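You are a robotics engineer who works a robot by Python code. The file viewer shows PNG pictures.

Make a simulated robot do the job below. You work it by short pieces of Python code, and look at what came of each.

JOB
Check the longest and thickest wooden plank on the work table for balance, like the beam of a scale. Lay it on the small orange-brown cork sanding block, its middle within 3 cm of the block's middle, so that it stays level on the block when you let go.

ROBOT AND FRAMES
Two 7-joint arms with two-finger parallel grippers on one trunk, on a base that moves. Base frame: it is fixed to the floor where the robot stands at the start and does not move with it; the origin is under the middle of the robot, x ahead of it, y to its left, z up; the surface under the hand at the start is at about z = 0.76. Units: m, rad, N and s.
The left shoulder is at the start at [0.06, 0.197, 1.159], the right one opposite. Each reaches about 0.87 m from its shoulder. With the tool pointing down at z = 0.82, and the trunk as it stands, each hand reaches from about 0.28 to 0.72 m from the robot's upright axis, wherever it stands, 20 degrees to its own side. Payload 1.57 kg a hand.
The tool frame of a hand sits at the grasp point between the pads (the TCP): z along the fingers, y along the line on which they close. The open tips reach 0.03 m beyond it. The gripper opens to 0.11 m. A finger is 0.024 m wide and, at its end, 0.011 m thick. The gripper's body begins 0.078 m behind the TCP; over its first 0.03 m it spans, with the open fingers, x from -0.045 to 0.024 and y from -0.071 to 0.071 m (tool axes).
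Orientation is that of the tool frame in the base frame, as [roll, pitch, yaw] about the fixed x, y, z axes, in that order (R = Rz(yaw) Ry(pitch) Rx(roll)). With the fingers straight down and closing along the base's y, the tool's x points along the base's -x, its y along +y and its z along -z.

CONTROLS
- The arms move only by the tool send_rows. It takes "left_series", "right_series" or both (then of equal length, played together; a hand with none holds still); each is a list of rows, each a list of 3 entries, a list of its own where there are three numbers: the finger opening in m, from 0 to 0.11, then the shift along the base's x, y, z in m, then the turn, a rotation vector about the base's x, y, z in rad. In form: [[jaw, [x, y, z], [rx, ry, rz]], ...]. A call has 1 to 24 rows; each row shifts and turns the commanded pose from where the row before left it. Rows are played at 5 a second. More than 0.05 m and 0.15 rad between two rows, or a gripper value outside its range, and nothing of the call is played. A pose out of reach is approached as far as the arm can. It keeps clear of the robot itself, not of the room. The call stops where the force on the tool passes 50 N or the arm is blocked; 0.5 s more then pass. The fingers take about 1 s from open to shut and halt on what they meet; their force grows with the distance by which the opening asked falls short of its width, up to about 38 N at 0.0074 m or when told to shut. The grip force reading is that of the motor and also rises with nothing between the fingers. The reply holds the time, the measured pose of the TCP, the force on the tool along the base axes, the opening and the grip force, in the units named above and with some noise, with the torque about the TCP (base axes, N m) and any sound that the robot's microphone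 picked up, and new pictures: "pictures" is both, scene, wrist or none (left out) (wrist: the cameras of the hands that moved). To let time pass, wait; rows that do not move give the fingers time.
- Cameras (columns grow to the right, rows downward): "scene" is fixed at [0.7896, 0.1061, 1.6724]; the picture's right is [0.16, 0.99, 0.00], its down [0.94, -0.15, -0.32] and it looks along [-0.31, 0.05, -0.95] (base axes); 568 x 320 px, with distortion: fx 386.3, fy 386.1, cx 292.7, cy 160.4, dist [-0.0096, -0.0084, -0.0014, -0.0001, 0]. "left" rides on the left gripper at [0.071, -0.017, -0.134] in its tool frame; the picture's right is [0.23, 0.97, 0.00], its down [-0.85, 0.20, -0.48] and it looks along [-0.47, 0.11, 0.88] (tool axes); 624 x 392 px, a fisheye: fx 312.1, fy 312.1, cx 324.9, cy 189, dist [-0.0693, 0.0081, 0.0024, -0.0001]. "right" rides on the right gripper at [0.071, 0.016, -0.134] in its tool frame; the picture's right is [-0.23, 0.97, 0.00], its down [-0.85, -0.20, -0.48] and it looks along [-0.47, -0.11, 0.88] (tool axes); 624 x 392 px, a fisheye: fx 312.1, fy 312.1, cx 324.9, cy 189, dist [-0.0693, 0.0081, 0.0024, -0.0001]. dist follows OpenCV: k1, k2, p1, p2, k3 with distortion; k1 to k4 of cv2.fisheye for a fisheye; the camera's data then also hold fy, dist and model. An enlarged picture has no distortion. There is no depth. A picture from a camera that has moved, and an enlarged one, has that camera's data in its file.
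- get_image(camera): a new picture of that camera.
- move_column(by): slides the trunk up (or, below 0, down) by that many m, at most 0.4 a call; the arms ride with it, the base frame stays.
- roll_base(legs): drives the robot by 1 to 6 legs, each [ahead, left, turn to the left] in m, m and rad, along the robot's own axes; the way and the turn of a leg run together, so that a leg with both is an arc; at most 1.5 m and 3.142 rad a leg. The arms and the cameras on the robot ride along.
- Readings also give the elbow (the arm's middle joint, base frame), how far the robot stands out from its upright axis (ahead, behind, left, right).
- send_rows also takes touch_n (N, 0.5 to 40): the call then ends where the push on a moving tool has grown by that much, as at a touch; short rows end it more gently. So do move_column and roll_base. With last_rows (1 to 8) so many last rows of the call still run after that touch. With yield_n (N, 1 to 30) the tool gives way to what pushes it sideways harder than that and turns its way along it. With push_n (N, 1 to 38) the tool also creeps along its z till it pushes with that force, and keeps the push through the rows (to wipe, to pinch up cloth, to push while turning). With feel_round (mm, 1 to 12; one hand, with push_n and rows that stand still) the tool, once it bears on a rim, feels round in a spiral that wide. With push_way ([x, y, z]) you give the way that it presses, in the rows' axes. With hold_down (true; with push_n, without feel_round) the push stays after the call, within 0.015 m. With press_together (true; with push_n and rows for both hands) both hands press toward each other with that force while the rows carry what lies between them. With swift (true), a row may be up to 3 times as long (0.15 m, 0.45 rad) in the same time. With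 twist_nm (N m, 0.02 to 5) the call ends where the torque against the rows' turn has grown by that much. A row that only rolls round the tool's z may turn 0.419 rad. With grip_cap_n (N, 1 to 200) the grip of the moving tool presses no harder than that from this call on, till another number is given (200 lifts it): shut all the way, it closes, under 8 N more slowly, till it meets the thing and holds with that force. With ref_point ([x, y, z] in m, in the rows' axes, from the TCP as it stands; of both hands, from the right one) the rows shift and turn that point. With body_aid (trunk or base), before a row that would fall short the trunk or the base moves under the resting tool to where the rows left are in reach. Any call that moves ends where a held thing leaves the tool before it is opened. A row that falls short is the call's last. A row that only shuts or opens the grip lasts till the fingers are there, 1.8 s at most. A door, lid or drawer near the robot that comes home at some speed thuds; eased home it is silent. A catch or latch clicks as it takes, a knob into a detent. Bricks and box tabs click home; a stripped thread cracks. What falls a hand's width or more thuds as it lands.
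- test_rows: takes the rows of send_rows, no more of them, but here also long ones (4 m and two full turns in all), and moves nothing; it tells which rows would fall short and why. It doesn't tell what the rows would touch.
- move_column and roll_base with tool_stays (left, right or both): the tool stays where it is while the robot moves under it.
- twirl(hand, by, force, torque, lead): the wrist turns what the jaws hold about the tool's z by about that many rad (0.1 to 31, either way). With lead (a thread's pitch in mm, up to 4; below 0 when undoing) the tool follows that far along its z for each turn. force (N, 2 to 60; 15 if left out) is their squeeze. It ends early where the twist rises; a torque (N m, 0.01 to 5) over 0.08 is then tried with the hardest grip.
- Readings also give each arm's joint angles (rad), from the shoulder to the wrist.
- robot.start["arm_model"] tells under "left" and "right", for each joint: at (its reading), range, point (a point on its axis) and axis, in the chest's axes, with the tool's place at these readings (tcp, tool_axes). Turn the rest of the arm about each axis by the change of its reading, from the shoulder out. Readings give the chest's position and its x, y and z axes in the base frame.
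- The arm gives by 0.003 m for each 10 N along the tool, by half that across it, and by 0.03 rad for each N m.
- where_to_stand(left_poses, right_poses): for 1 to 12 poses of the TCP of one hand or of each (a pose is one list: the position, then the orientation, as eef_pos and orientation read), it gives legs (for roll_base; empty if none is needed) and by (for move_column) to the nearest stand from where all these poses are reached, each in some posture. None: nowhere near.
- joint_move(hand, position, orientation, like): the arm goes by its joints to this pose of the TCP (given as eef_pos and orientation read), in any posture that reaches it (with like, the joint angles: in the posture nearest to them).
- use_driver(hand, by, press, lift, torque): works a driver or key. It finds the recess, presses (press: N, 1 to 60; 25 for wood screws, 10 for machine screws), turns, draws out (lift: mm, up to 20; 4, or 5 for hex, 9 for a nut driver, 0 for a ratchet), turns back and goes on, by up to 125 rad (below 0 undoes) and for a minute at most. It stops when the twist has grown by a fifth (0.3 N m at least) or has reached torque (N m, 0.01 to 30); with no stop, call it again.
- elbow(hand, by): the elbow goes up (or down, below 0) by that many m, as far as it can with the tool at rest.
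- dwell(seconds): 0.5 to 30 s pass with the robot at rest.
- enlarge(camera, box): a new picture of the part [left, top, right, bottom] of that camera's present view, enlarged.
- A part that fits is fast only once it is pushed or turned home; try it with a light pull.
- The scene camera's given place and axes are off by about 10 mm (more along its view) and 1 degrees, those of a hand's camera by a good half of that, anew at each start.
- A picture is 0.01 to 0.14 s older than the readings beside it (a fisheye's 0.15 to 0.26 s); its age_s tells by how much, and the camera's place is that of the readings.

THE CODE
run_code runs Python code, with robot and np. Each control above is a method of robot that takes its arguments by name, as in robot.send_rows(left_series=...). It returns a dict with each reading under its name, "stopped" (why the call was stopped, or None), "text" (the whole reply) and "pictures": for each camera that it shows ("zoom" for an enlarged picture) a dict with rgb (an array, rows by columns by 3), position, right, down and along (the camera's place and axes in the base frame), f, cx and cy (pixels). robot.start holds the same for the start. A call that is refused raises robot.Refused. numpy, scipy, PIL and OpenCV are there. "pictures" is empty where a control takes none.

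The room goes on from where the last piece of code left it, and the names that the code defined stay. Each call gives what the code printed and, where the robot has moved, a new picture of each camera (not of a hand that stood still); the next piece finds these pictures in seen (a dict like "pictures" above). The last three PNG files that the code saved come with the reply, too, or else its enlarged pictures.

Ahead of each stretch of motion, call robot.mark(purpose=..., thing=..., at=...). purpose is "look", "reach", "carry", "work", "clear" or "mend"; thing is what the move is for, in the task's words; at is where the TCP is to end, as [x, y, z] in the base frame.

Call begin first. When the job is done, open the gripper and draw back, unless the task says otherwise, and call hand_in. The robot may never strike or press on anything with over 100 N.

Request:
begin()

```text
The code runs in /workdir/runs/start0.
time: 0.0
left_eef_pos: [0.4886, 0.3496, 0.9757]
left_orientation: [-3.141, -0.003, 3.141]
left_force: [-0.2, 0.0, -0.2]
left_moment: [-0.01, 0.02, -0.03]
left_grip_width: 0.1099
left_gripper_force: 0.1
left_joint angles: [0.257, 0.571, -0.113, 1.733, 0.082, 0.84, -0.407]
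left_elbow: [0.2505, 0.2513, 1.4008]
right_eef_pos: [0.5169, -0.0459, 1.0241]
right_orientation: [-3.139, -0.003, 3.141]
right_force: [-0.4, -0.7, 0.3]
right_moment: [0.0, -0.04, -0.01]
right_grip_width: 0.1098
right_gripper_force: 0.1
right_joint angles: [-0.374, 0.567, -0.077, 1.56, 0.047, 1.014, 0.283]
right_elbow: [0.2419, -0.1271, 1.4031]
trunk travel left (down, up): [-0.654, 0.336]
robot x, y, heading: [-0.0021, 0.0001, -0.002]
stands out: [0.566, 0.289, 0.421, 0.283]
chest position: [0.0025, 0.0024, 1.1581]
chest axes: [[1.0, 0.0, -0.0025], [0.0, 1.0, -0.0011], [0.0025, 0.0011, 1.0]]
at 0 s; pictures: scene, right, left
```

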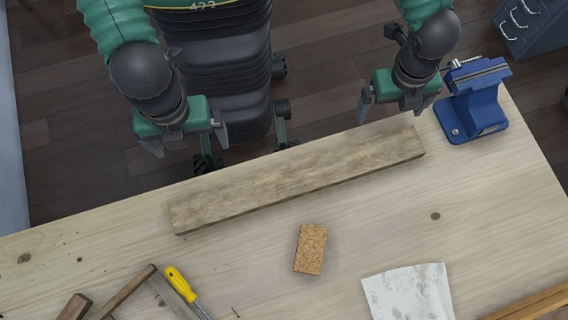

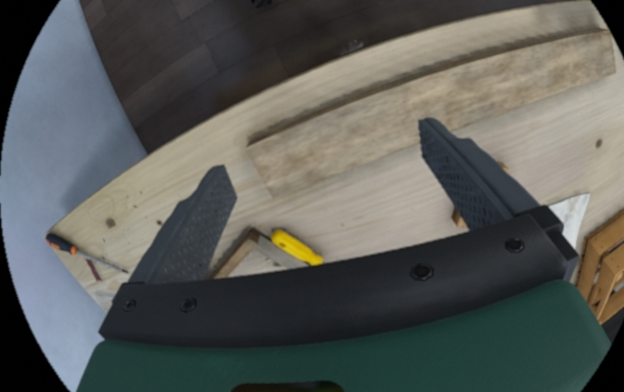

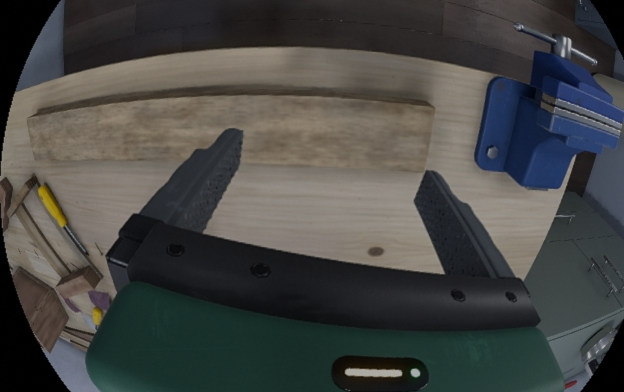

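```python
import cv2
from PIL import Image
print(robot.start.keys())
for k,p in robot.start['pictures'].items():
    print(k,{a:(b if a!='rgb' else b.shape) for a,b in p.items()})
S0=robot.start['pictures']
def save(p,name,s=2):
    im=Image.fromarray(p['rgb'] if isinstance(p,dict) else p)
    im=im.resize((int(im.width*s),int(im.height*s)),Image.LANCZOS); im.save(name)
save(S0['scene'],'s.png',3);save(S0['left'],'l.png',2.5);save(S0['right'],'r.png',2.5)
```

```text
dict_keys(['stopped', 'text', 'time', 'left_eef_pos', 'left_orientation', 'left_force', 'left_moment', 'left_grip_width', 'left_gripper_force', 'left_joint angles', 'left_elbow', 'right_eef_pos', 'right_orientation', 'right_force', 'right_moment', 'right_grip_width', 'right_gripper_force', 'right_joint angles', 'right_elbow', 'trunk travel left (down, up)', 'robot x, y, heading', 'stands out', 'chest position', 'chest axes', 'pictures', 'arm_model'])
scene {'position': array([0.7896, 0.1061, 1.6724]), 'right': array([0.157 , 0.9876, 0.    ]), 'down': array([ 0.9363, -0.1489, -0.318 ]), 'along': array([-0.314 ,  0.0499, -0.9481]), 'f': 386.3, 'cx': 292.7, 'cy': 160.4, 'fy': 386.1, 'dist': array([-0.0096, -0.0084, -0.0014, -0.0001,  0.    ]), 'model': 'radial', 'age_s': 0.096, 'rgb': (320, 568, 3)}
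right {'position': array([ 0.4442, -0.0289,  1.1564]), 'right': array([2.268e-01, 9.739e-01, 5.000e-04]), 'down': array([ 0.8554, -0.1995,  0.478 ]), 'along': array([ 0.4656, -0.1081, -0.8783]), 'f': 312.1, 'cx': 324.9, 'cy': 189.0, 'fy': 312.1, 'dist': array([-0.0693,  0.0081,  0.0024, -0.0001]), 'model': 'fisheye', 'age_s': 0.193, 'rgb': (392, 624, 3)}
left {'position': array([0.4152, 0.3333, 1.1095]), 'right': array([-0.2272,  0.9738, -0.    ]), 'down': array([0.8559, 0.1997, 0.4771]), 'along': array([ 0.4646,  0.1084, -0.8788]), 'f': 312.1, 'cx': 324.9, 'cy': 189.0, 'fy': 312.1, 'dist': array([-0.0693,  0.0081,  0.0024, -0.0001]), 'model': 'fisheye', 'age_s': 0.168, 'rgb': (392, 624, 3)}
at 0 s; pictures: s.png, l.png, r.png
```

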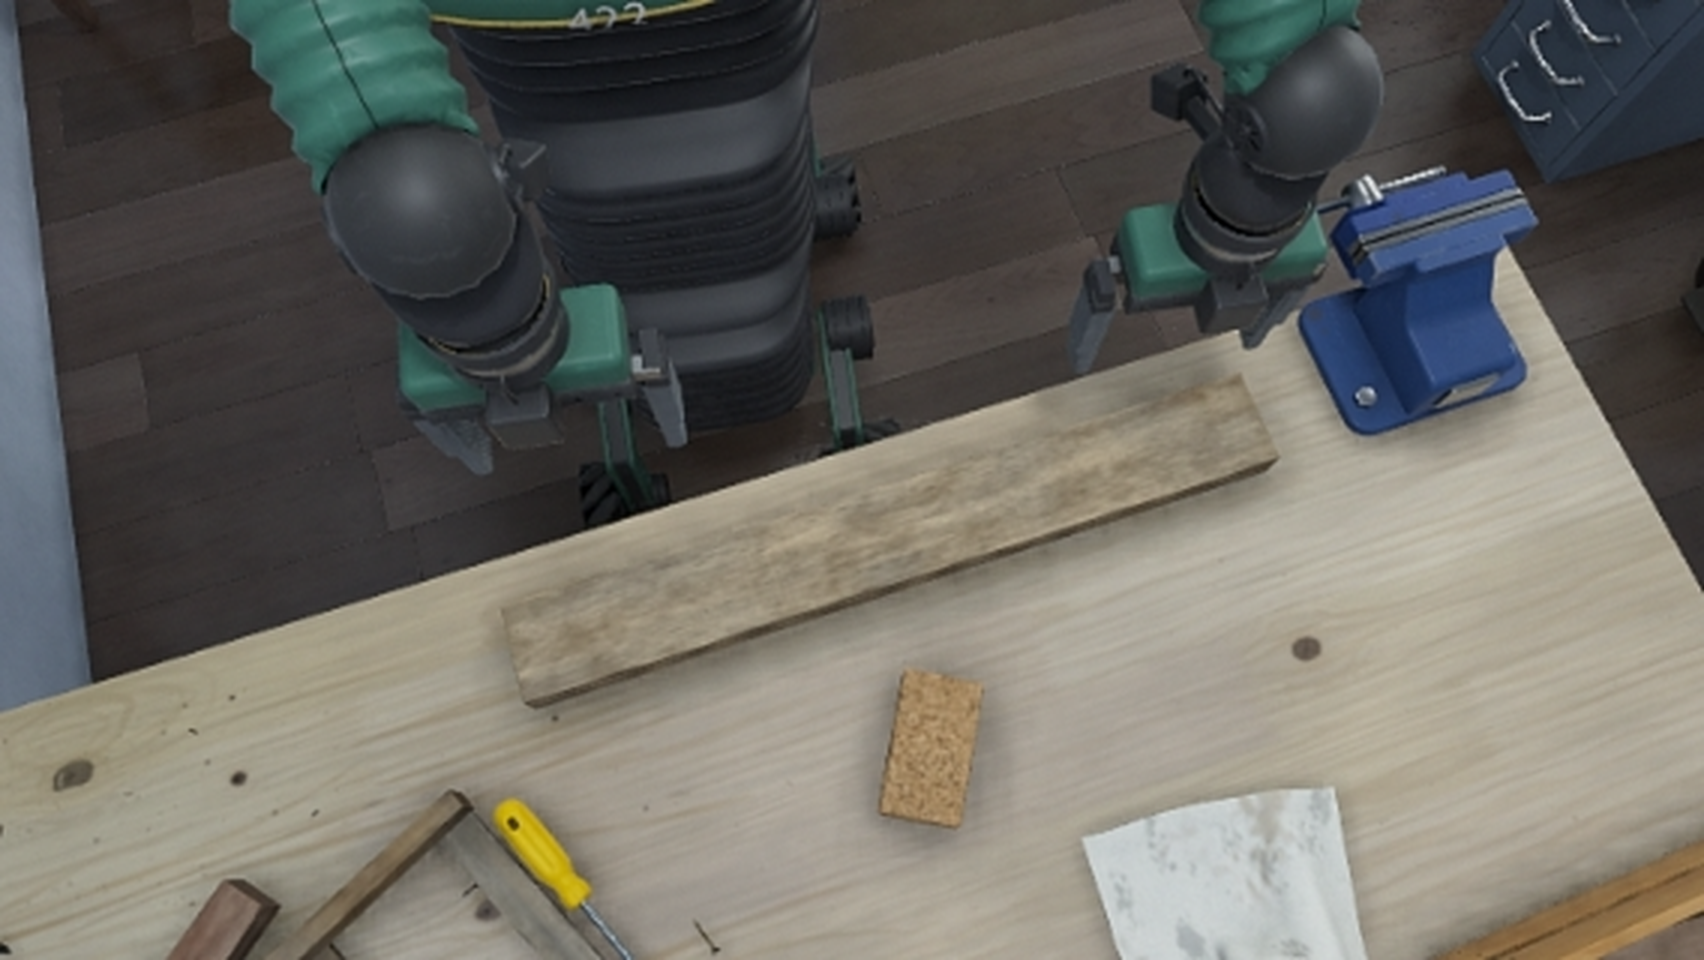

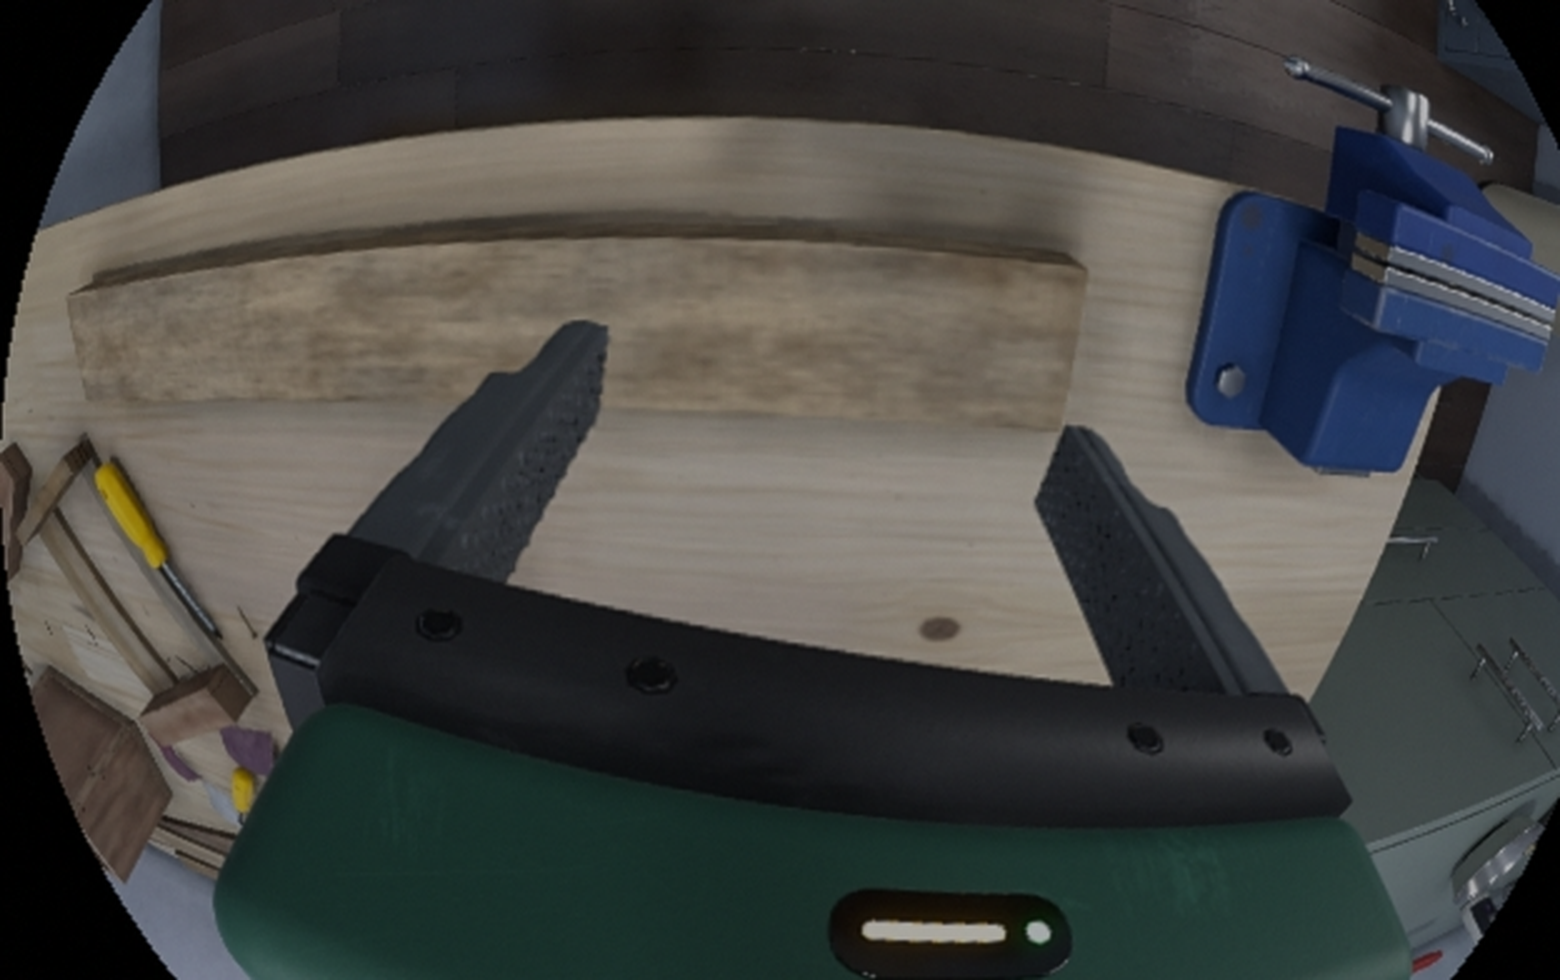

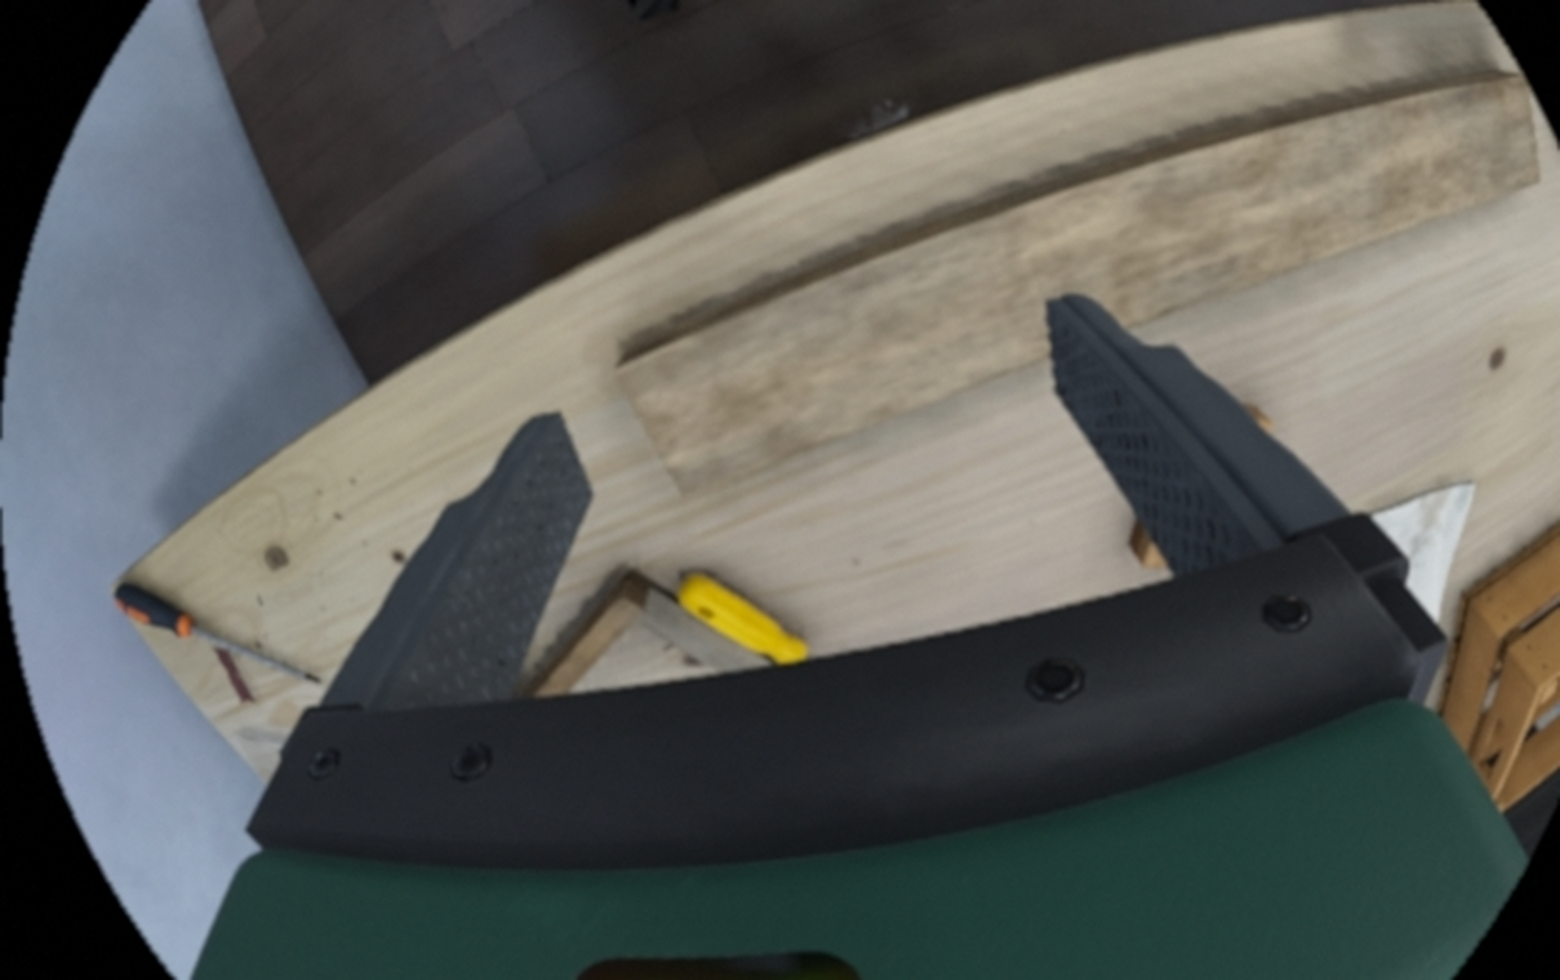

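```python
def zoom(cam,box,name=None):
    r=robot.enlarge(camera=cam,box=box); p=r['pictures']['zoom']
    if name: Image.fromarray(p['rgb']).save(name)
    print(name,{a:(b if a!='rgb' else b.shape) for a,b in p.items()})
    return p
zA=zoom('scene',[150,180,230,250],'a.png')
zB=zoom('scene',[370,105,450,175],'b.png')
zC=zoom('scene',[270,212,350,285],'c.png')
```

```text
a.png {'position': array([0.7896, 0.1061, 1.6724]), 'right': array([0.157 , 0.9876, 0.    ]), 'down': array([ 0.9363, -0.1489, -0.318 ]), 'along': array([-0.314 ,  0.0499, -0.9481]), 'f': 1751.7, 'cx': 750.6, 'cy': -89.2, 'age_s': 0.096, 'rgb': (319, 568, 3)}
b.png {'position': array([0.7896, 0.1061, 1.6724]), 'right': array([0.157 , 0.9876, 0.    ]), 'down': array([ 0.9363, -0.1489, -0.318 ]), 'along': array([-0.314 ,  0.0499, -0.9481]), 'f': 1758.0, 'cx': -250.8, 'cy': 252.1, 'age_s': 0.096, 'rgb': (319, 568, 3)}
c.png {'position': array([0.7896, 0.1061, 1.6724]), 'right': array([0.157 , 0.9876, 0.    ]), 'down': array([ 0.9363, -0.1489, -0.318 ]), 'along': array([-0.314 ,  0.0499, -0.9481]), 'f': 1679.6, 'cx': 208.5, 'cy': -224.7, 'age_s': 0.096, 'rgb': (319, 568, 3)}
at 0 s; pictures: a.png, b.png, c.png
```

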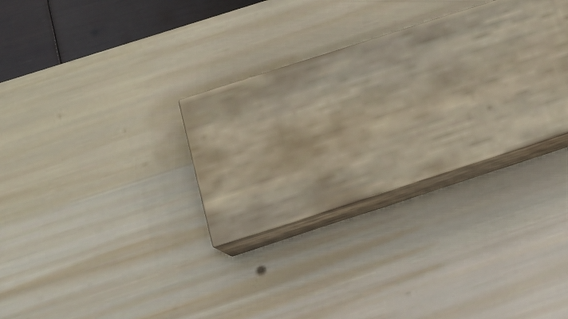

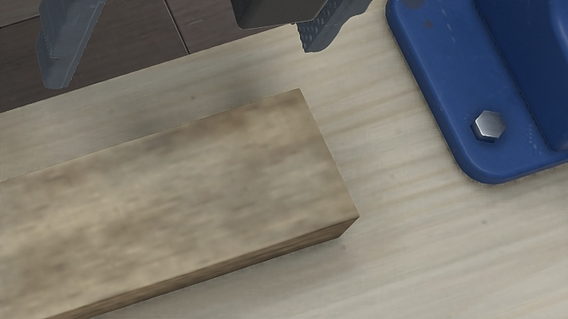

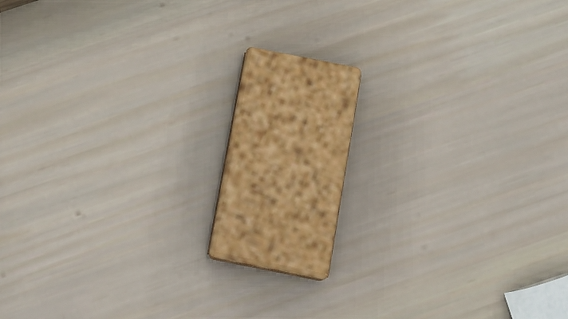

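```python
def ray(p,u,v):
    K=np.array([[p['f'],0,p['cx']],[0,p.get('fy',p['f']),p['cy']],[0,0,1]])
    pt=np.array([[[u,v]]],float)
    if p.get('model')=='fisheye':
        x,y=cv2.fisheye.undistortPoints(pt,K,np.array(p['dist'],float))[0,0]
    elif 'dist' in p:
        x,y=cv2.undistortPoints(pt,K,np.array(p['dist'],float))[0,0]
    else:
        x,y=(u-p['cx'])/p['f'],(v-p['cy'])/p['f']
    d=x*np.array(p['right'])+y*np.array(p['down'])+np.array(p['along'])
    return np.array(p['position']),d/np.linalg.norm(d)
def onz(p,u,v,z):
    o,d=ray(p,u,v); return o+d*(z-o[2])/d[2]
def tri(*obs):
    A=np.zeros((3,3));b=np.zeros(3);rs=[]
    for p,u,v in obs:
        o,d=ray(p,u,v);M=np.eye(3)-np.outer(d,d);A+=M;b+=M@o;rs.append((o,M))
    X=np.linalg.solve(A,b)
    return X,[round(float(np.linalg.norm(M@(X-o))),4) for o,M in rs]
def proj(p,X):
    X=np.atleast_2d(X)-np.array(p['position'])
    c=np.stack([X@np.array(p['right']),X@np.array(p['down']),X@np.array(p['along'])],1)
    K=np.array([[p['f'],0,p['cx']],[0,p.get('fy',p['f']),p['cy']],[0,0,1]])
    if p.get('model')=='fisheye':
        return cv2.fisheye.projectPoints(c[None],np.zeros(3),np.zeros(3),K,np.array(p['dist'],float))[0][0]
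    return cv2.projectPoints(c,np.zeros(3),np.zeros(3),K,np.array(p.get('dist',np.zeros(5)),float))[0][:,0]
np.set_printoptions(precision=4,suppress=True)
zL1=zoom('left',[380,80,470,190],'a.png')
zR1=zoom('right',[220,110,320,210],'b.png')
zL2=zoom('left',[5,90,105,190],'c.png')
```

```text
a.png {'position': array([0.4152, 0.3333, 1.1095]), 'right': array([-0.2272,  0.9738, -0.    ]), 'down': array([0.8559, 0.1997, 0.4771]), 'along': array([ 0.4646,  0.1084, -0.8788]), 'f': 1519.8, 'cx': -235.5, 'cy': 618.4, 'age_s': 0.168, 'rgb': (624, 624, 3)}
b.png {'position': array([ 0.4442, -0.0289,  1.1564]), 'right': array([0.2268, 0.9739, 0.0005]), 'down': array([ 0.8554, -0.1995,  0.478 ]), 'along': array([ 0.4656, -0.1081, -0.8783]), 'f': 1799.9, 'cx': 652.0, 'cy': 494.0, 'age_s': 0.193, 'rgb': (624, 624, 3)}
c.png {'position': array([0.4152, 0.3333, 1.1095]), 'right': array([-0.2272,  0.9738, -0.    ]), 'down': array([0.8559, 0.1997, 0.4771]), 'along': array([ 0.4646,  0.1084, -0.8788]), 'f': 290.2, 'cx': 622.0, 'cy': 622.0, 'age_s': 0.168, 'rgb': (624, 624, 3)}
at 0 s; pictures: a.png, b.png, c.png
```

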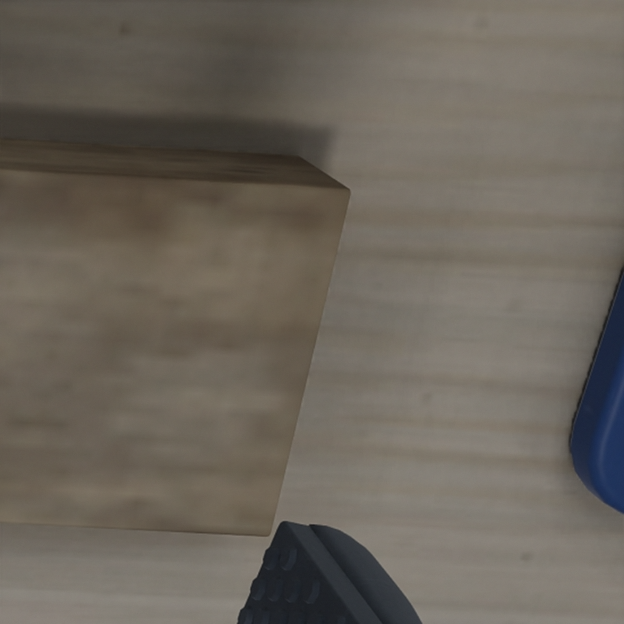

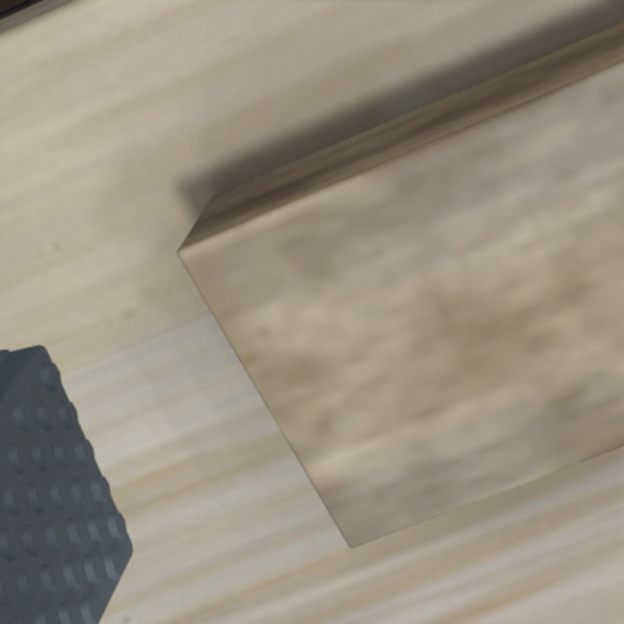

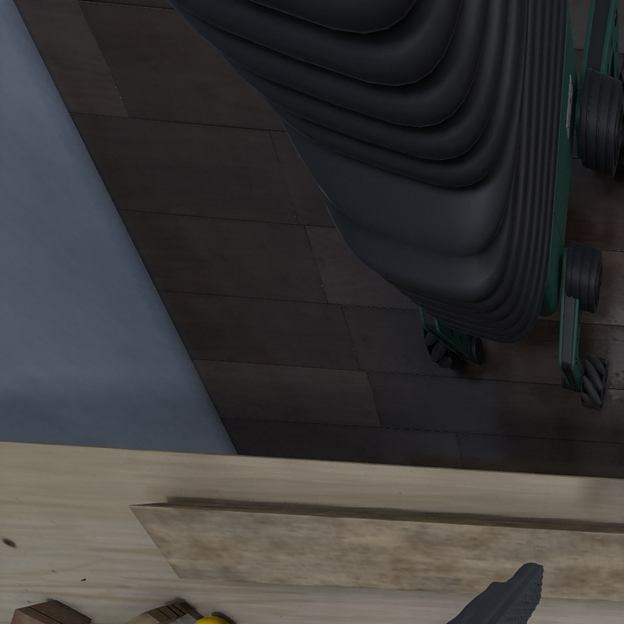

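```python
zR2=zoom('right',[560,10,624,90],'a.png')
print('near-right top',tri((zA,179,101),(zR1,178,252),(zL2,130,506)), tri((zR1,178,252),(zL2,130,506)))
print('far-right top',tri((zA,213,247),(zR1,351,547),(zL2,179,577)),tri((zR1,351,547),(zL2,179,577)))
print('near-left top',tri((zB,300,88),(zL1,350,189),(S0['right'],1527/2.5,77/2.5)),tri((zL1,350,189),(S0['right'],1527/2.5,77/2.5)))
print('far-left top',tri((zB,359,216),(zL1,272,536),(S0['right'],1538/2.5,181/2.5)),tri((zL1,272,536),(S0['right'],1538/2.5,181/2.5)))
print('near-right bot',tri((zR1,214,195),(zL2,168,498)))
print('knot',tri((S0['scene'],1306/3-.33,648/3-.33),(S0['left'],939/2.5-.3,629/2.5-.3),(S0['right'],1497/2.5-.3,358/2.5-.3)),tri((S0['left'],939/2.5-.3,629/2.5-.3),(S0['right'],1497/2.5-.3,358/2.5-.3)))
for z in (0.78,0.79,0.80):
    print(z)
    for p,u,v in [(zA,179,101),(zR1,178,252),(zA,213,247),(zR1,351,547),(zB,300,88),(zL1,350,189),(zB,359,216),(zL1,272,536),(zC,246,46),(zC,362,67),(zC,328,279),(zC,208,256)]:
        print('  ',onz(p,u,v,z))
print('bottoms', onz(zA,233,255,.76),onz(zR1,214,195,.76),onz(zB,338,237,.76),onz(zL1,300,156,.76))
```

```text
a.png {'position': array([ 0.4442, -0.0289,  1.1564]), 'right': array([0.2268, 0.9739, 0.0005]), 'down': array([ 0.8554, -0.1995,  0.478 ]), 'along': array([ 0.4656, -0.1081, -0.8783]), 'f': 367.6, 'cx': -164.6, 'cy': 788.3, 'age_s': 0.193, 'rgb': (624, 624, 3)}
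near-right top (array([ 0.5588, -0.1536,  0.7928]), [0.0052, 0.006, 0.0086]) (array([ 0.5653, -0.1629,  0.7816]), [0.0052, 0.0052])
far-right top (array([ 0.6354, -0.1401,  0.7933]), [0.0048, 0.005, 0.0073]) (array([ 0.644 , -0.1486,  0.7825]), [0.0035, 0.0035])
near-left top (array([0.4529, 0.4623, 0.8002]), [0.0025, 0.0037, 0.0053]) (array([0.4518, 0.4619, 0.8022]), [0.0044, 0.0044])
far-left top (array([0.5288, 0.4762, 0.7974]), [0.0027, 0.0047, 0.0051]) (array([0.5281, 0.4772, 0.798 ]), [0.0047, 0.0047])
near-right bot (array([ 0.561 , -0.1601,  0.753 ]), [0.0036, 0.0036])
knot (array([0.6772, 0.4678, 0.765 ]), [0.0029, 0.0035, 0.0036]) (array([0.6762, 0.4687, 0.7661]), [0.0032, 0.0032])
0.78
   [ 0.5502 -0.1559  0.78  ]
   [ 0.5603 -0.1638  0.78  ]
   [ 0.6282 -0.1431  0.78  ]
   [ 0.6414 -0.1495  0.78  ]
   [0.4474 0.4688 0.78  ]
   [0.4592 0.4722 0.78  ]
   [0.5254 0.481  0.78  ]
   [0.5399 0.4873 0.78  ]
   [0.6471 0.1489 0.78  ]
   [0.6677 0.2078 0.78  ]
   [0.7708 0.1707 0.78  ]
   [0.75   0.1121 0.78  ]
0.79
   [ 0.5529 -0.153   0.79  ]
   [ 0.5572 -0.1602  0.79  ]
   [ 0.63   -0.1403  0.79  ]
   [ 0.6362 -0.1463  0.79  ]
   [0.4512 0.4647 0.79  ]
   [0.4578 0.4679 0.79  ]
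   [0.5284 0.4768 0.79  ]
   [0.5361 0.4826 0.79  ]
   [0.6487 0.1484 0.79  ]
   [0.6691 0.2066 0.79  ]
   [0.771 0.17  0.79 ]
   [0.7505 0.112  0.79  ]
0.8
   [ 0.5556 -0.1501  0.8   ]
   [ 0.5542 -0.1566  0.8   ]
   [ 0.6318 -0.1375  0.8   ]
   [ 0.6309 -0.1431  0.8   ]
   [0.455  0.4606 0.8   ]
   [0.4565 0.4637 0.8   ]
   [0.5313 0.4726 0.8   ]
   [0.5323 0.4779 0.8   ]
   [0.6503 0.148  0.8   ]
   [0.6704 0.2055 0.8   ]
   [0.7712 0.1692 0.8   ]
   [0.7509 0.112  0.8   ]
bottoms [ 0.6303 -0.1387  0.76  ] [ 0.5552 -0.158   0.76  ] [0.5295 0.4747 0.76  ] [0.4576 0.4667 0.76  ]
at 0 s; pictures: a.png
```

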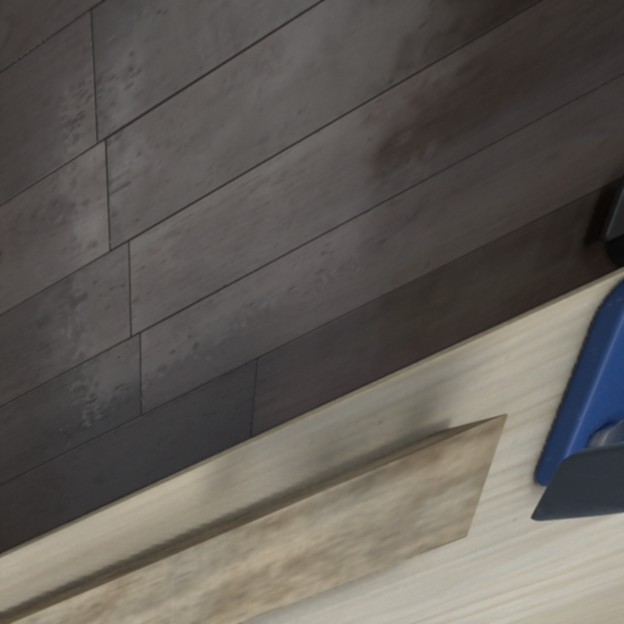

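```python
def ortho(p,z,x0=0.35,x1=0.95,y0=-0.4,y1=0.7,res=0.001):
    xs=np.arange(x0,x1,res);ys=np.arange(y0,y1,res)
    X,Y=np.meshgrid(xs,ys,indexing='ij')
    uv=proj(p,np.stack([X.ravel(),Y.ravel(),np.full(X.size,z)],1)).reshape(X.shape+(2,)).astype(np.float32)
    im=cv2.remap(p['rgb'],uv[...,0],uv[...,1],cv2.INTER_CUBIC)
    f=lambda P:(int(round((P[1]-y0)/res)),int(round((P[0]-x0)/res)))
    return im,f
im,f=ortho(S0['scene'],0.785)
def rect(c,a,L=0.625,W=0.078):
    u=np.array([-np.sin(a),np.cos(a)]);w=np.array([np.cos(a),np.sin(a)])
    return [np.array(c[:2])+s*u*L/2+t*w*W/2 for s,t in((1,1),(1,-1),(-1,-1),(-1,1))]
for a,col in((9.3,(255,0,0)),(-5,(0,255,0)),(-12,(0,0,255))):
    cv2.polylines(im,[np.array([f(P) for P in rect((0.71,0.159),np.radians(a))])],True,col,1)
save(im,'a.png',1.4)
zD=zoom('scene',[90,240,250,320],'b.png')
zE=zoom('scene',[350,230,510,320],'c.png')
for h in('left','right'):
    print(h,robot.start['arm_model'][h])
```

```text
b.png {'position': array([0.7896, 0.1061, 1.6724]), 'right': array([0.157 , 0.9876, 0.    ]), 'down': array([ 0.9363, -0.1489, -0.318 ]), 'along': array([-0.314 ,  0.0499, -0.9481]), 'f': 1359.5, 'cx': 718.4, 'cy': -264.3, 'age_s': 0.096, 'rgb': (319, 568, 3)}
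c.png {'position': array([0.7896, 0.1061, 1.6724]), 'right': array([0.157 , 0.9876, 0.    ]), 'down': array([ 0.9363, -0.1489, -0.318 ]), 'along': array([-0.314 ,  0.0499, -0.9481]), 'f': 1346.8, 'cx': -197.9, 'cy': -243.1, 'age_s': 0.096, 'rgb': (319, 568, 3)}
left {'at': [0.25691, 0.57072, -0.11257, 1.73398, 0.08221, 0.84003, -0.40649], 'range': [[-2.25147, 2.25147], [-0.31416, 2.70526], [-2.56563, 2.56563], [0.03491, 2.56563], [-2.86234, 2.86234], [-2.00713, 2.00713], [-3.00197, 3.00197]], 'point': [[0.0574, 0.196, -0.0987], [0.0571, 0.1959, 0.0013], [0.1056, 0.2086, 0.0799], [0.2465, 0.2497, 0.2442], [0.3372, 0.2856, 0.2049], [0.4817, 0.3477, 0.0651], [0.4819, 0.3478, -0.0049]], 'axis': [[-0.0025, -0.0011, 1.0], [-0.2541, 0.9672, 0.0004], [-0.5204, -0.1363, -0.843], [-0.344, 0.937, 0.0608], [-0.6867, -0.2953, 0.6643], [-0.3955, 0.9185, -0.0005], [-0.004, -0.0012, 1.0]], 'slides': [False, False, False, False, False, False, False], 'tcp': [0.4826, 0.348, -0.1779], 'tool_axes': [[-1.0, -0.0001, -0.004], [-0.0001, 1.0, 0.0012], [0.004, 0.0012, -1.0]]}
right {'at': [-0.37298, 0.56723, -0.07627, 1.56067, 0.048, 1.01421, 0.28362], 'range': [[-2.25147, 2.25147], [-0.31416, 2.70526], [-2.56563, 2.56563], [0.03491, 2.56563], [-2.86234, 2.86234], [-2.00713, 2.00713], [-3.00197, 3.00197]], 'point': [[0.0574, -0.1983, -0.0991], [0.0571, -0.1984, 0.0009], [0.1035, -0.1803, 0.0796], [0.2407, -0.1295, 0.2444], [0.339, -0.0991, 0.2226], [0.5109, -0.049, 0.1122], [0.5112, -0.049, 0.0422]], 'axis': [[0.0025, 0.0011, -1.0], [-0.3645, 0.9312, 0.0001], [0.4982, 0.1949, 0.8449], [-0.3035, 0.952, -0.0407], [0.8172, 0.2381, -0.5249], [-0.2796, 0.9601, 0.0002], [0.0038, 0.0013, -1.0]], 'slides': [False, False, False, False, False, False, False], 'tcp': [0.5118, -0.0487, -0.1308], 'tool_axes':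 [[-1.0, 0.0002, -0.0038], [0.0002, 1.0, 0.0013], [0.0038, 0.0013, -1.0]]}
at 0 s; pictures: a.png, b.png, c.png
```

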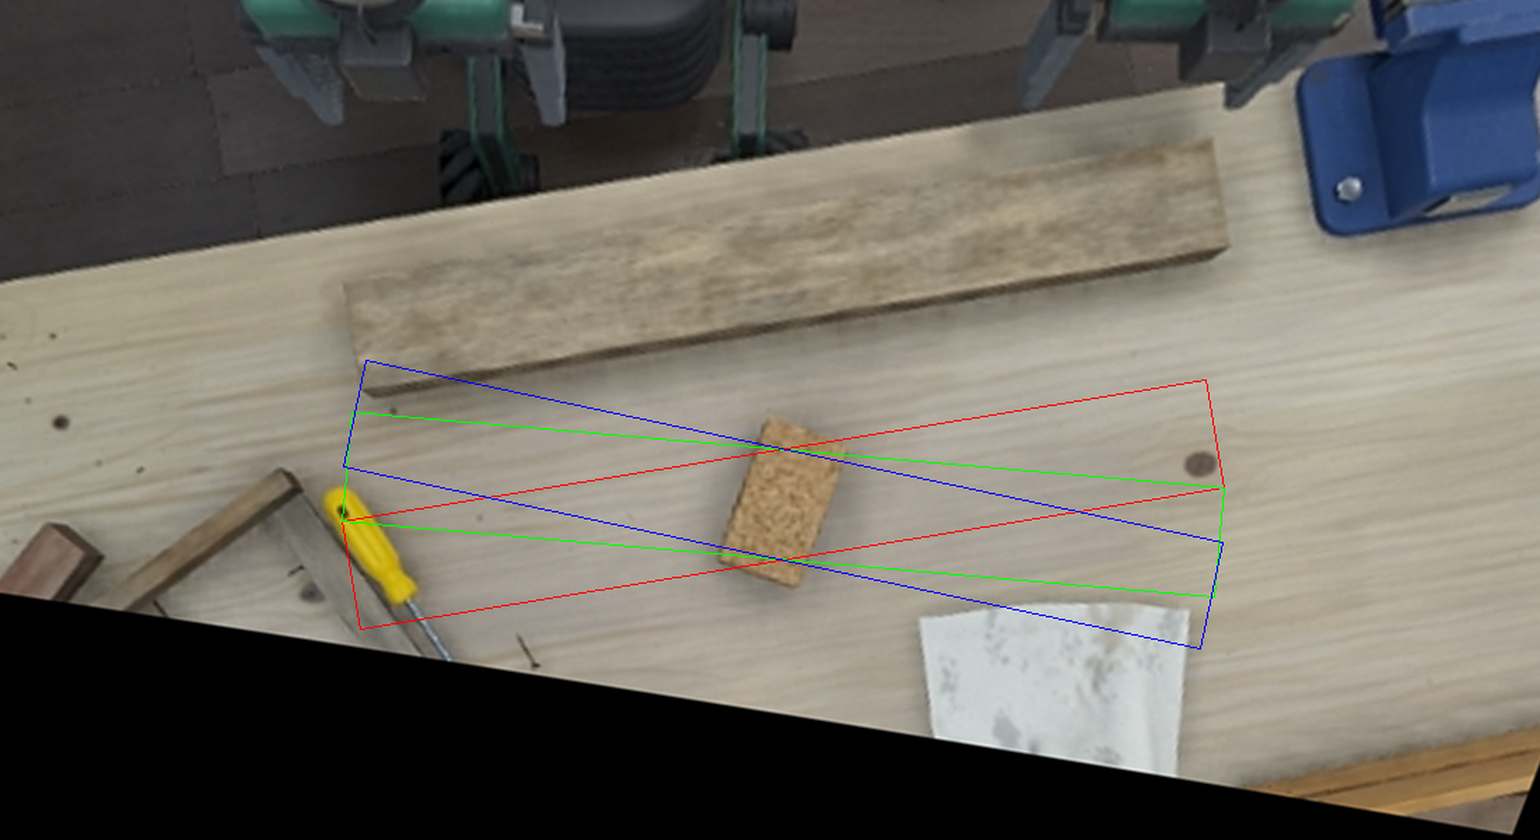

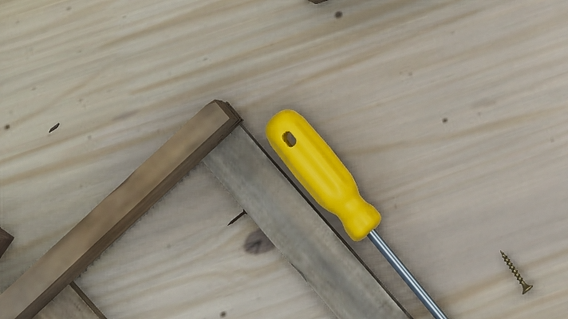

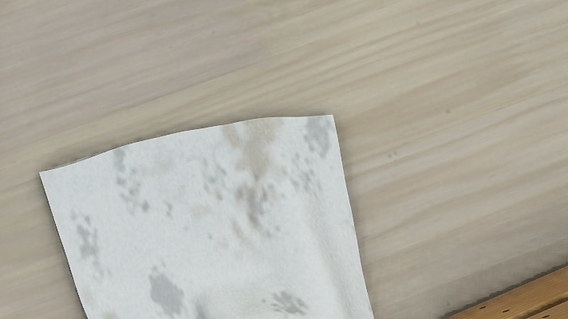

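```python
from scipy.spatial.transform import Rotation as Rot
def Rtool(yaw):  # yaw relative to the straight-down start orientation
    return Rot.from_euler('z',yaw)*Rot.from_matrix(np.diag([-1,1,-1.]))
def poses(c,a,z,s=0.18):
    u=np.array([-np.sin(a),np.cos(a),0]);c=np.array([c[0],c[1],z])
    return (c+s*u,Rtool(a-np.pi/2)),(c-s*u,Rtool(a+np.pi/2))
def pl(P): return [*map(float,P[0]),*map(float,P[1].as_euler('xyz'))]
c0=np.array([0.543,0.161]);a0=np.radians(9.3);c1=np.array([0.710,0.159]);a1=np.radians(-11)
Ps=[poses(c0,a0,0.797),poses(c0,a0,0.87),poses(c1,a1,0.87),poses(c1,a1,0.825),poses(c1,a1,0.93)]
print(robot.where_to_stand(left_poses=[pl(p[0]) for p in Ps],right_poses=[pl(p[1]) for p in Ps])['text'])
print([ (p[0][0],p[1][0]) for p in Ps])
print('wheel',onz(S0['scene'],200,172,0.05),onz(S0['scene'],293,143,0.05))
print('vise handle',tri((S0['left'],1297/2.5,68/2.5),(S0['scene'],1318/3,208/3)),'jaw',tri((S0['left'],1355/2.5,250/2.5),(S0['scene'],1355/3,250/3)))
save(S0['left']['rgb'][150:392,0:160],'a.png',5)
save(S0['right']['rgb'][170:350,500:624],'b.png',5)
```

```text
legs: [[0.225, 0.0, 0.0]]
by: 0.0
[(array([0.5139, 0.3386, 0.797 ]), array([ 0.5721, -0.0166,  0.797 ])), (array([0.5139, 0.3386, 0.87  ]), array([ 0.5721, -0.0166,  0.87  ])), (array([0.7443, 0.3357, 0.87  ]), array([ 0.6757, -0.0177,  0.87  ])), (array([0.7443, 0.3357, 0.825 ]), array([ 0.6757, -0.0177,  0.825 ])), (array([0.7443, 0.3357, 0.93  ]), array([ 0.6757, -0.0177,  0.93  ]))]
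wheel [ 0.2416 -0.2187  0.05  ] [0.1709 0.2058 0.05  ]
vise handle (array([0.3147, 0.562 , 0.7842]), [0.0123, 0.0123]) jaw (array([0.3989, 0.5418, 0.8756]), [0.0029, 0.0029])
at 0 s; pictures: scene, a.png, b.png
```

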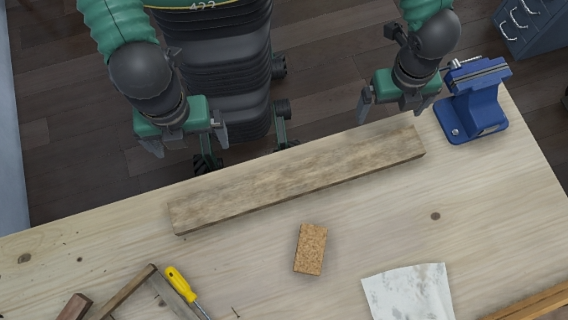

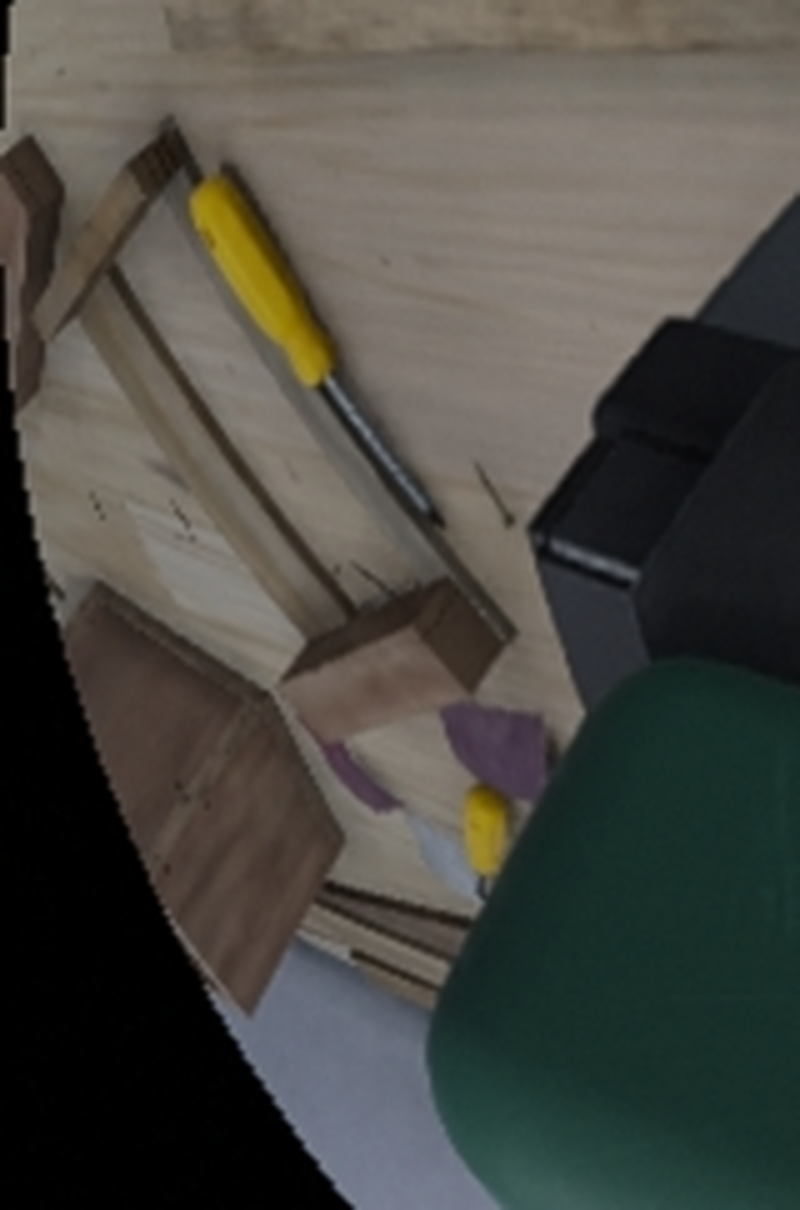

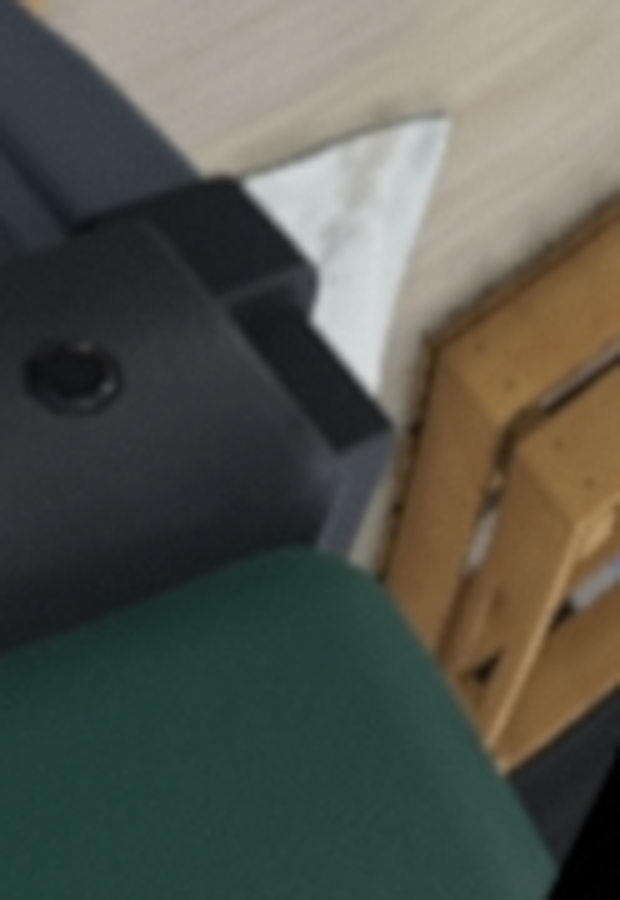

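```python
cur=robot.start
def pose(r,h): return np.array(r[h+'_eef_pos'],float),Rot.from_euler('xyz',r[h+'_orientation'])
def longrows(P0,Pl,jaw=0.11):
    rows=[]
    for P in Pl:
        rows.append([jaw,list(map(float,P[0]-P0[0])),list(map(float,(P[1]*P0[1].inv()).as_rotvec()))]);P0=P
    return rows
for dx in (0.10,0.13,0.16,0.19):
    sh=np.array([-dx,0,0])
    r=robot.test_rows(left_series=longrows(pose(cur,'left'),[(p[0][0]+sh,p[0][1]) for p in Ps]),right_series=longrows(pose(cur,'right'),[(p[1][0]+sh,p[1][1]) for p in Ps]))
    print(dx,r['text'])
zF=zoom('scene',[150,60,330,190],'a.png')
```

```text
0.1 every row is in reach
0.13 every row is in reach
0.16 every row is in reach
0.19 every row is in reach
a.png {'position': array([0.7896, 0.1061, 1.6724]), 'right': array([0.157 , 0.9876, 0.    ]), 'down': array([ 0.9363, -0.1489, -0.318 ]), 'along': array([-0.314 ,  0.0499, -0.9481]), 'f': 946.5, 'cx': 413.3, 'cy': 246.2, 'age_s': 0.096, 'rgb': (319, 568, 3)}
at 0 s; pictures: scene, a.png
```

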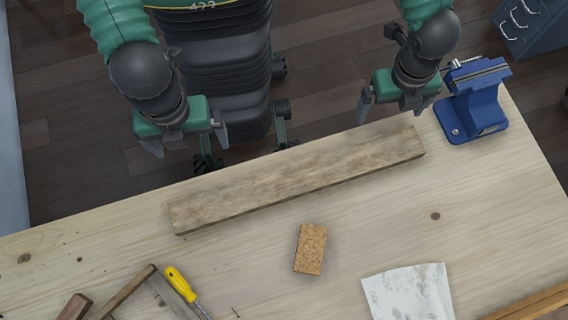

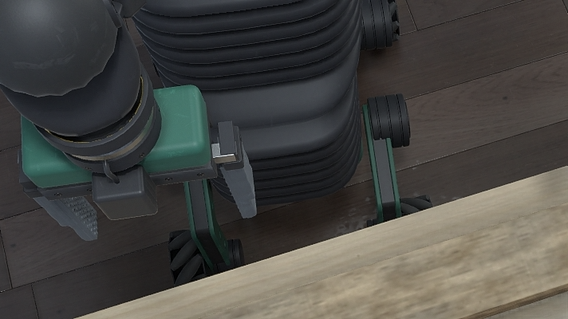

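```python
from scipy.spatial.transform import Slerp
G=poses(c0,a0,0.797)
robot.mark(purpose="reach",thing="longest and thickest wooden plank",at=list(map(float,G[0][0])))
cur=robot.roll_base(legs=[[0.13,0,0]],tool_stays="both")
print(cur['text'])
def ease(n,r=0.25):
    t=(np.arange(n)+.5)/n; v=np.minimum(1,np.minimum(t,1-t)/r); return np.cumsum(v)/v.sum()
def path(P0,P1,n):
    sl=Slerp([0,1],Rot.concatenate([P0[1],P1[1]]))
    return [(P0[0]+s*(P1[0]-P0[0]),sl(min(s,1))) for s in ease(n)]
if cur['stopped'] is None:
    PG=poses(c0,a0,0.865)
    L=longrows(pose(cur,'left'),path(pose(cur,'left'),PG[0],16));R=longrows(pose(cur,'right'),path(pose(cur,'right'),PG[1],16))
    t=robot.test_rows(left_series=L,right_series=R);print(t['text'])
    if 'every row' in t['text']:
        cur=robot.send_rows(left_series=L,right_series=R);print(cur['text'])
```

```text
time: 3.4
left_eef_pos: [0.4869, 0.3507, 0.9751]
left_orientation: [-3.14, -0.003, -3.136]
left_force: [0.1, 0.8, 0.4]
left_moment: [0.01, -0.04, 0.02]
left_grip_width: 0.1099
left_gripper_force: 0.0
left_joint angles: [0.346, 0.281, -0.143, 2.224, 0.066, 0.641, -0.536]
left_elbow: [0.2987, 0.2453, 1.4458]
right_eef_pos: [0.5174, -0.0445, 1.0237]
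right_orientation: [-3.138, -0.001, -3.137]
right_force: [0.2, -0.5, -0.1]
right_moment: [0.02, 0.0, -0.03]
right_grip_width: 0.1098
right_gripper_force: 0.0
right_joint angles: [-0.482, 0.237, -0.054, 2.08, 0.016, 0.824, 0.417]
right_elbow: [0.2862, -0.1474, 1.4514]
trunk travel left (down, up): [-0.654, 0.336]
robot x, y, heading: [0.1313, 0.0024, -0.001]
stands out: [0.441, 0.313, 0.421, 0.287]
chest position: [0.1325, 0.0011, 1.1586]
chest axes: [[1.0, 0.0031, -0.0015], [-0.0031, 1.0, -0.0011], [0.0015, 0.0011, 1.0]]
every row is in reach
time: 7.8
left_eef_pos: [0.5137, 0.3394, 0.8679]
left_orientation: [3.141, 0.005, 1.73]
left_force: [1.1, -0.7, -0.1]
left_moment: [0.01, 0.02, -0.03]
left_grip_width: 0.1099
left_gripper_force: 0.0
left_joint angles: [0.56, 0.632, 0.171, 2.161, -0.271, 0.368, -1.583]
left_elbow: [0.3732, 0.3049, 1.3908]
right_eef_pos: [0.5694, -0.0186, 0.8675]
right_orientation: [3.14, -0.006, -1.412]
right_force: [-0.7, 0.5, 0.5]
right_moment: [-0.02, -0.03, -0.01]
right_grip_width: 0.1098
right_gripper_force: 0.1
right_joint angles: [-0.222, 0.757, 0.267, 1.895, -0.37, 0.536, -0.988]
right_elbow: [0.4213, -0.1353, 1.3622]
left joints allow a turn about the tool's z of: [2.269, -5.76]
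right joints allow a turn about the tool's z of: [1.396, -2.618]
trunk travel left (down, up): [-0.654, 0.336]
robot x, y, heading: [0.1313, 0.0024, -0.001]
stands out: [0.512, 0.313, 0.43, 0.276]
chest position: [0.1319, 0.0018, 1.1576]
chest axes: [[1.0, 0.0032, -0.0021], [-0.0032, 1.0, -0.0011], [0.0021, 0.0012, 1.0]]
at 8 s; pictures: scene, right, left
```

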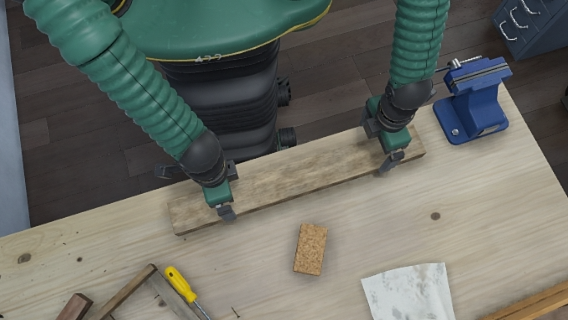

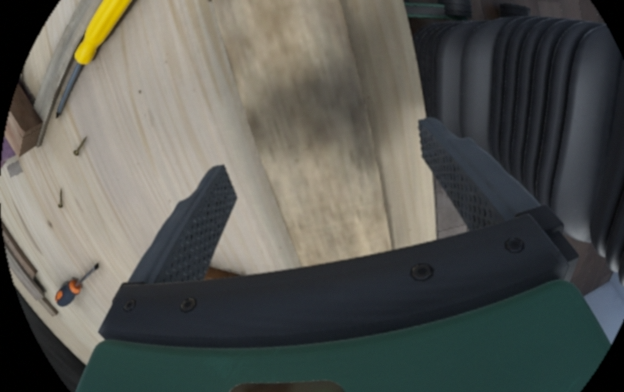

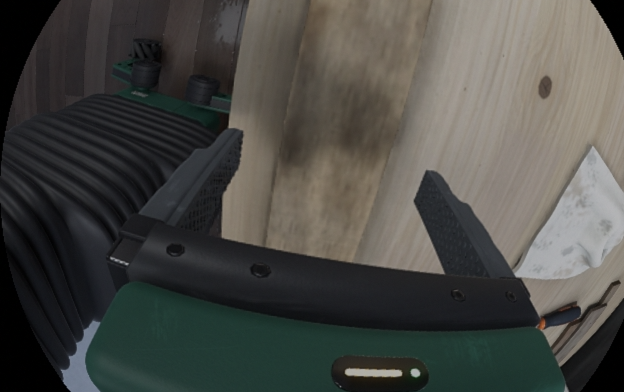

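```python
S1=dict(seen)
def overlay(p,polys,name,s=2.5):
    im=np.array(Image.fromarray(p['rgb']).resize((int(p['rgb'].shape[1]*s),int(p['rgb'].shape[0]*s)),Image.LANCZOS))
    for pts,col in polys:
        for a,b in zip(pts,pts[1:]+pts[:1]):
            X=np.linspace(a,b,40)
            ok=(X-p['position'])@p['along']>0.02
            if ok.any():
                for q in proj(p,X[ok]): cv2.circle(im,(int((q[0]+.5)*s),int((q[1]+.5)*s)),2,col,-1)
    Image.fromarray(im).save(name)
top=[np.array([*P,0.795]) for P in rect(c0,a0)]
overlay(S1['left'],[(top,(255,0,0))],'a.png');overlay(S1['right'],[(top,(255,0,0))],'b.png')
print('knot',tri((S0['left'],939/2.5-.3,629/2.5-.3),(S1['left'],545,87)))
print('screw head',tri((zD,527,288),(S1['right'],76,152),(S0['left'],510/5-.4,150+521/5-.4)))
```

```text
knot (array([0.6534, 0.4562, 0.8017]), [0.0006, 0.0006])
screw head (array([ 0.8343, -0.0214,  0.7654]), [0.0076, 0.0095, 0.0075])
at 8 s; pictures: a.png, b.png
```

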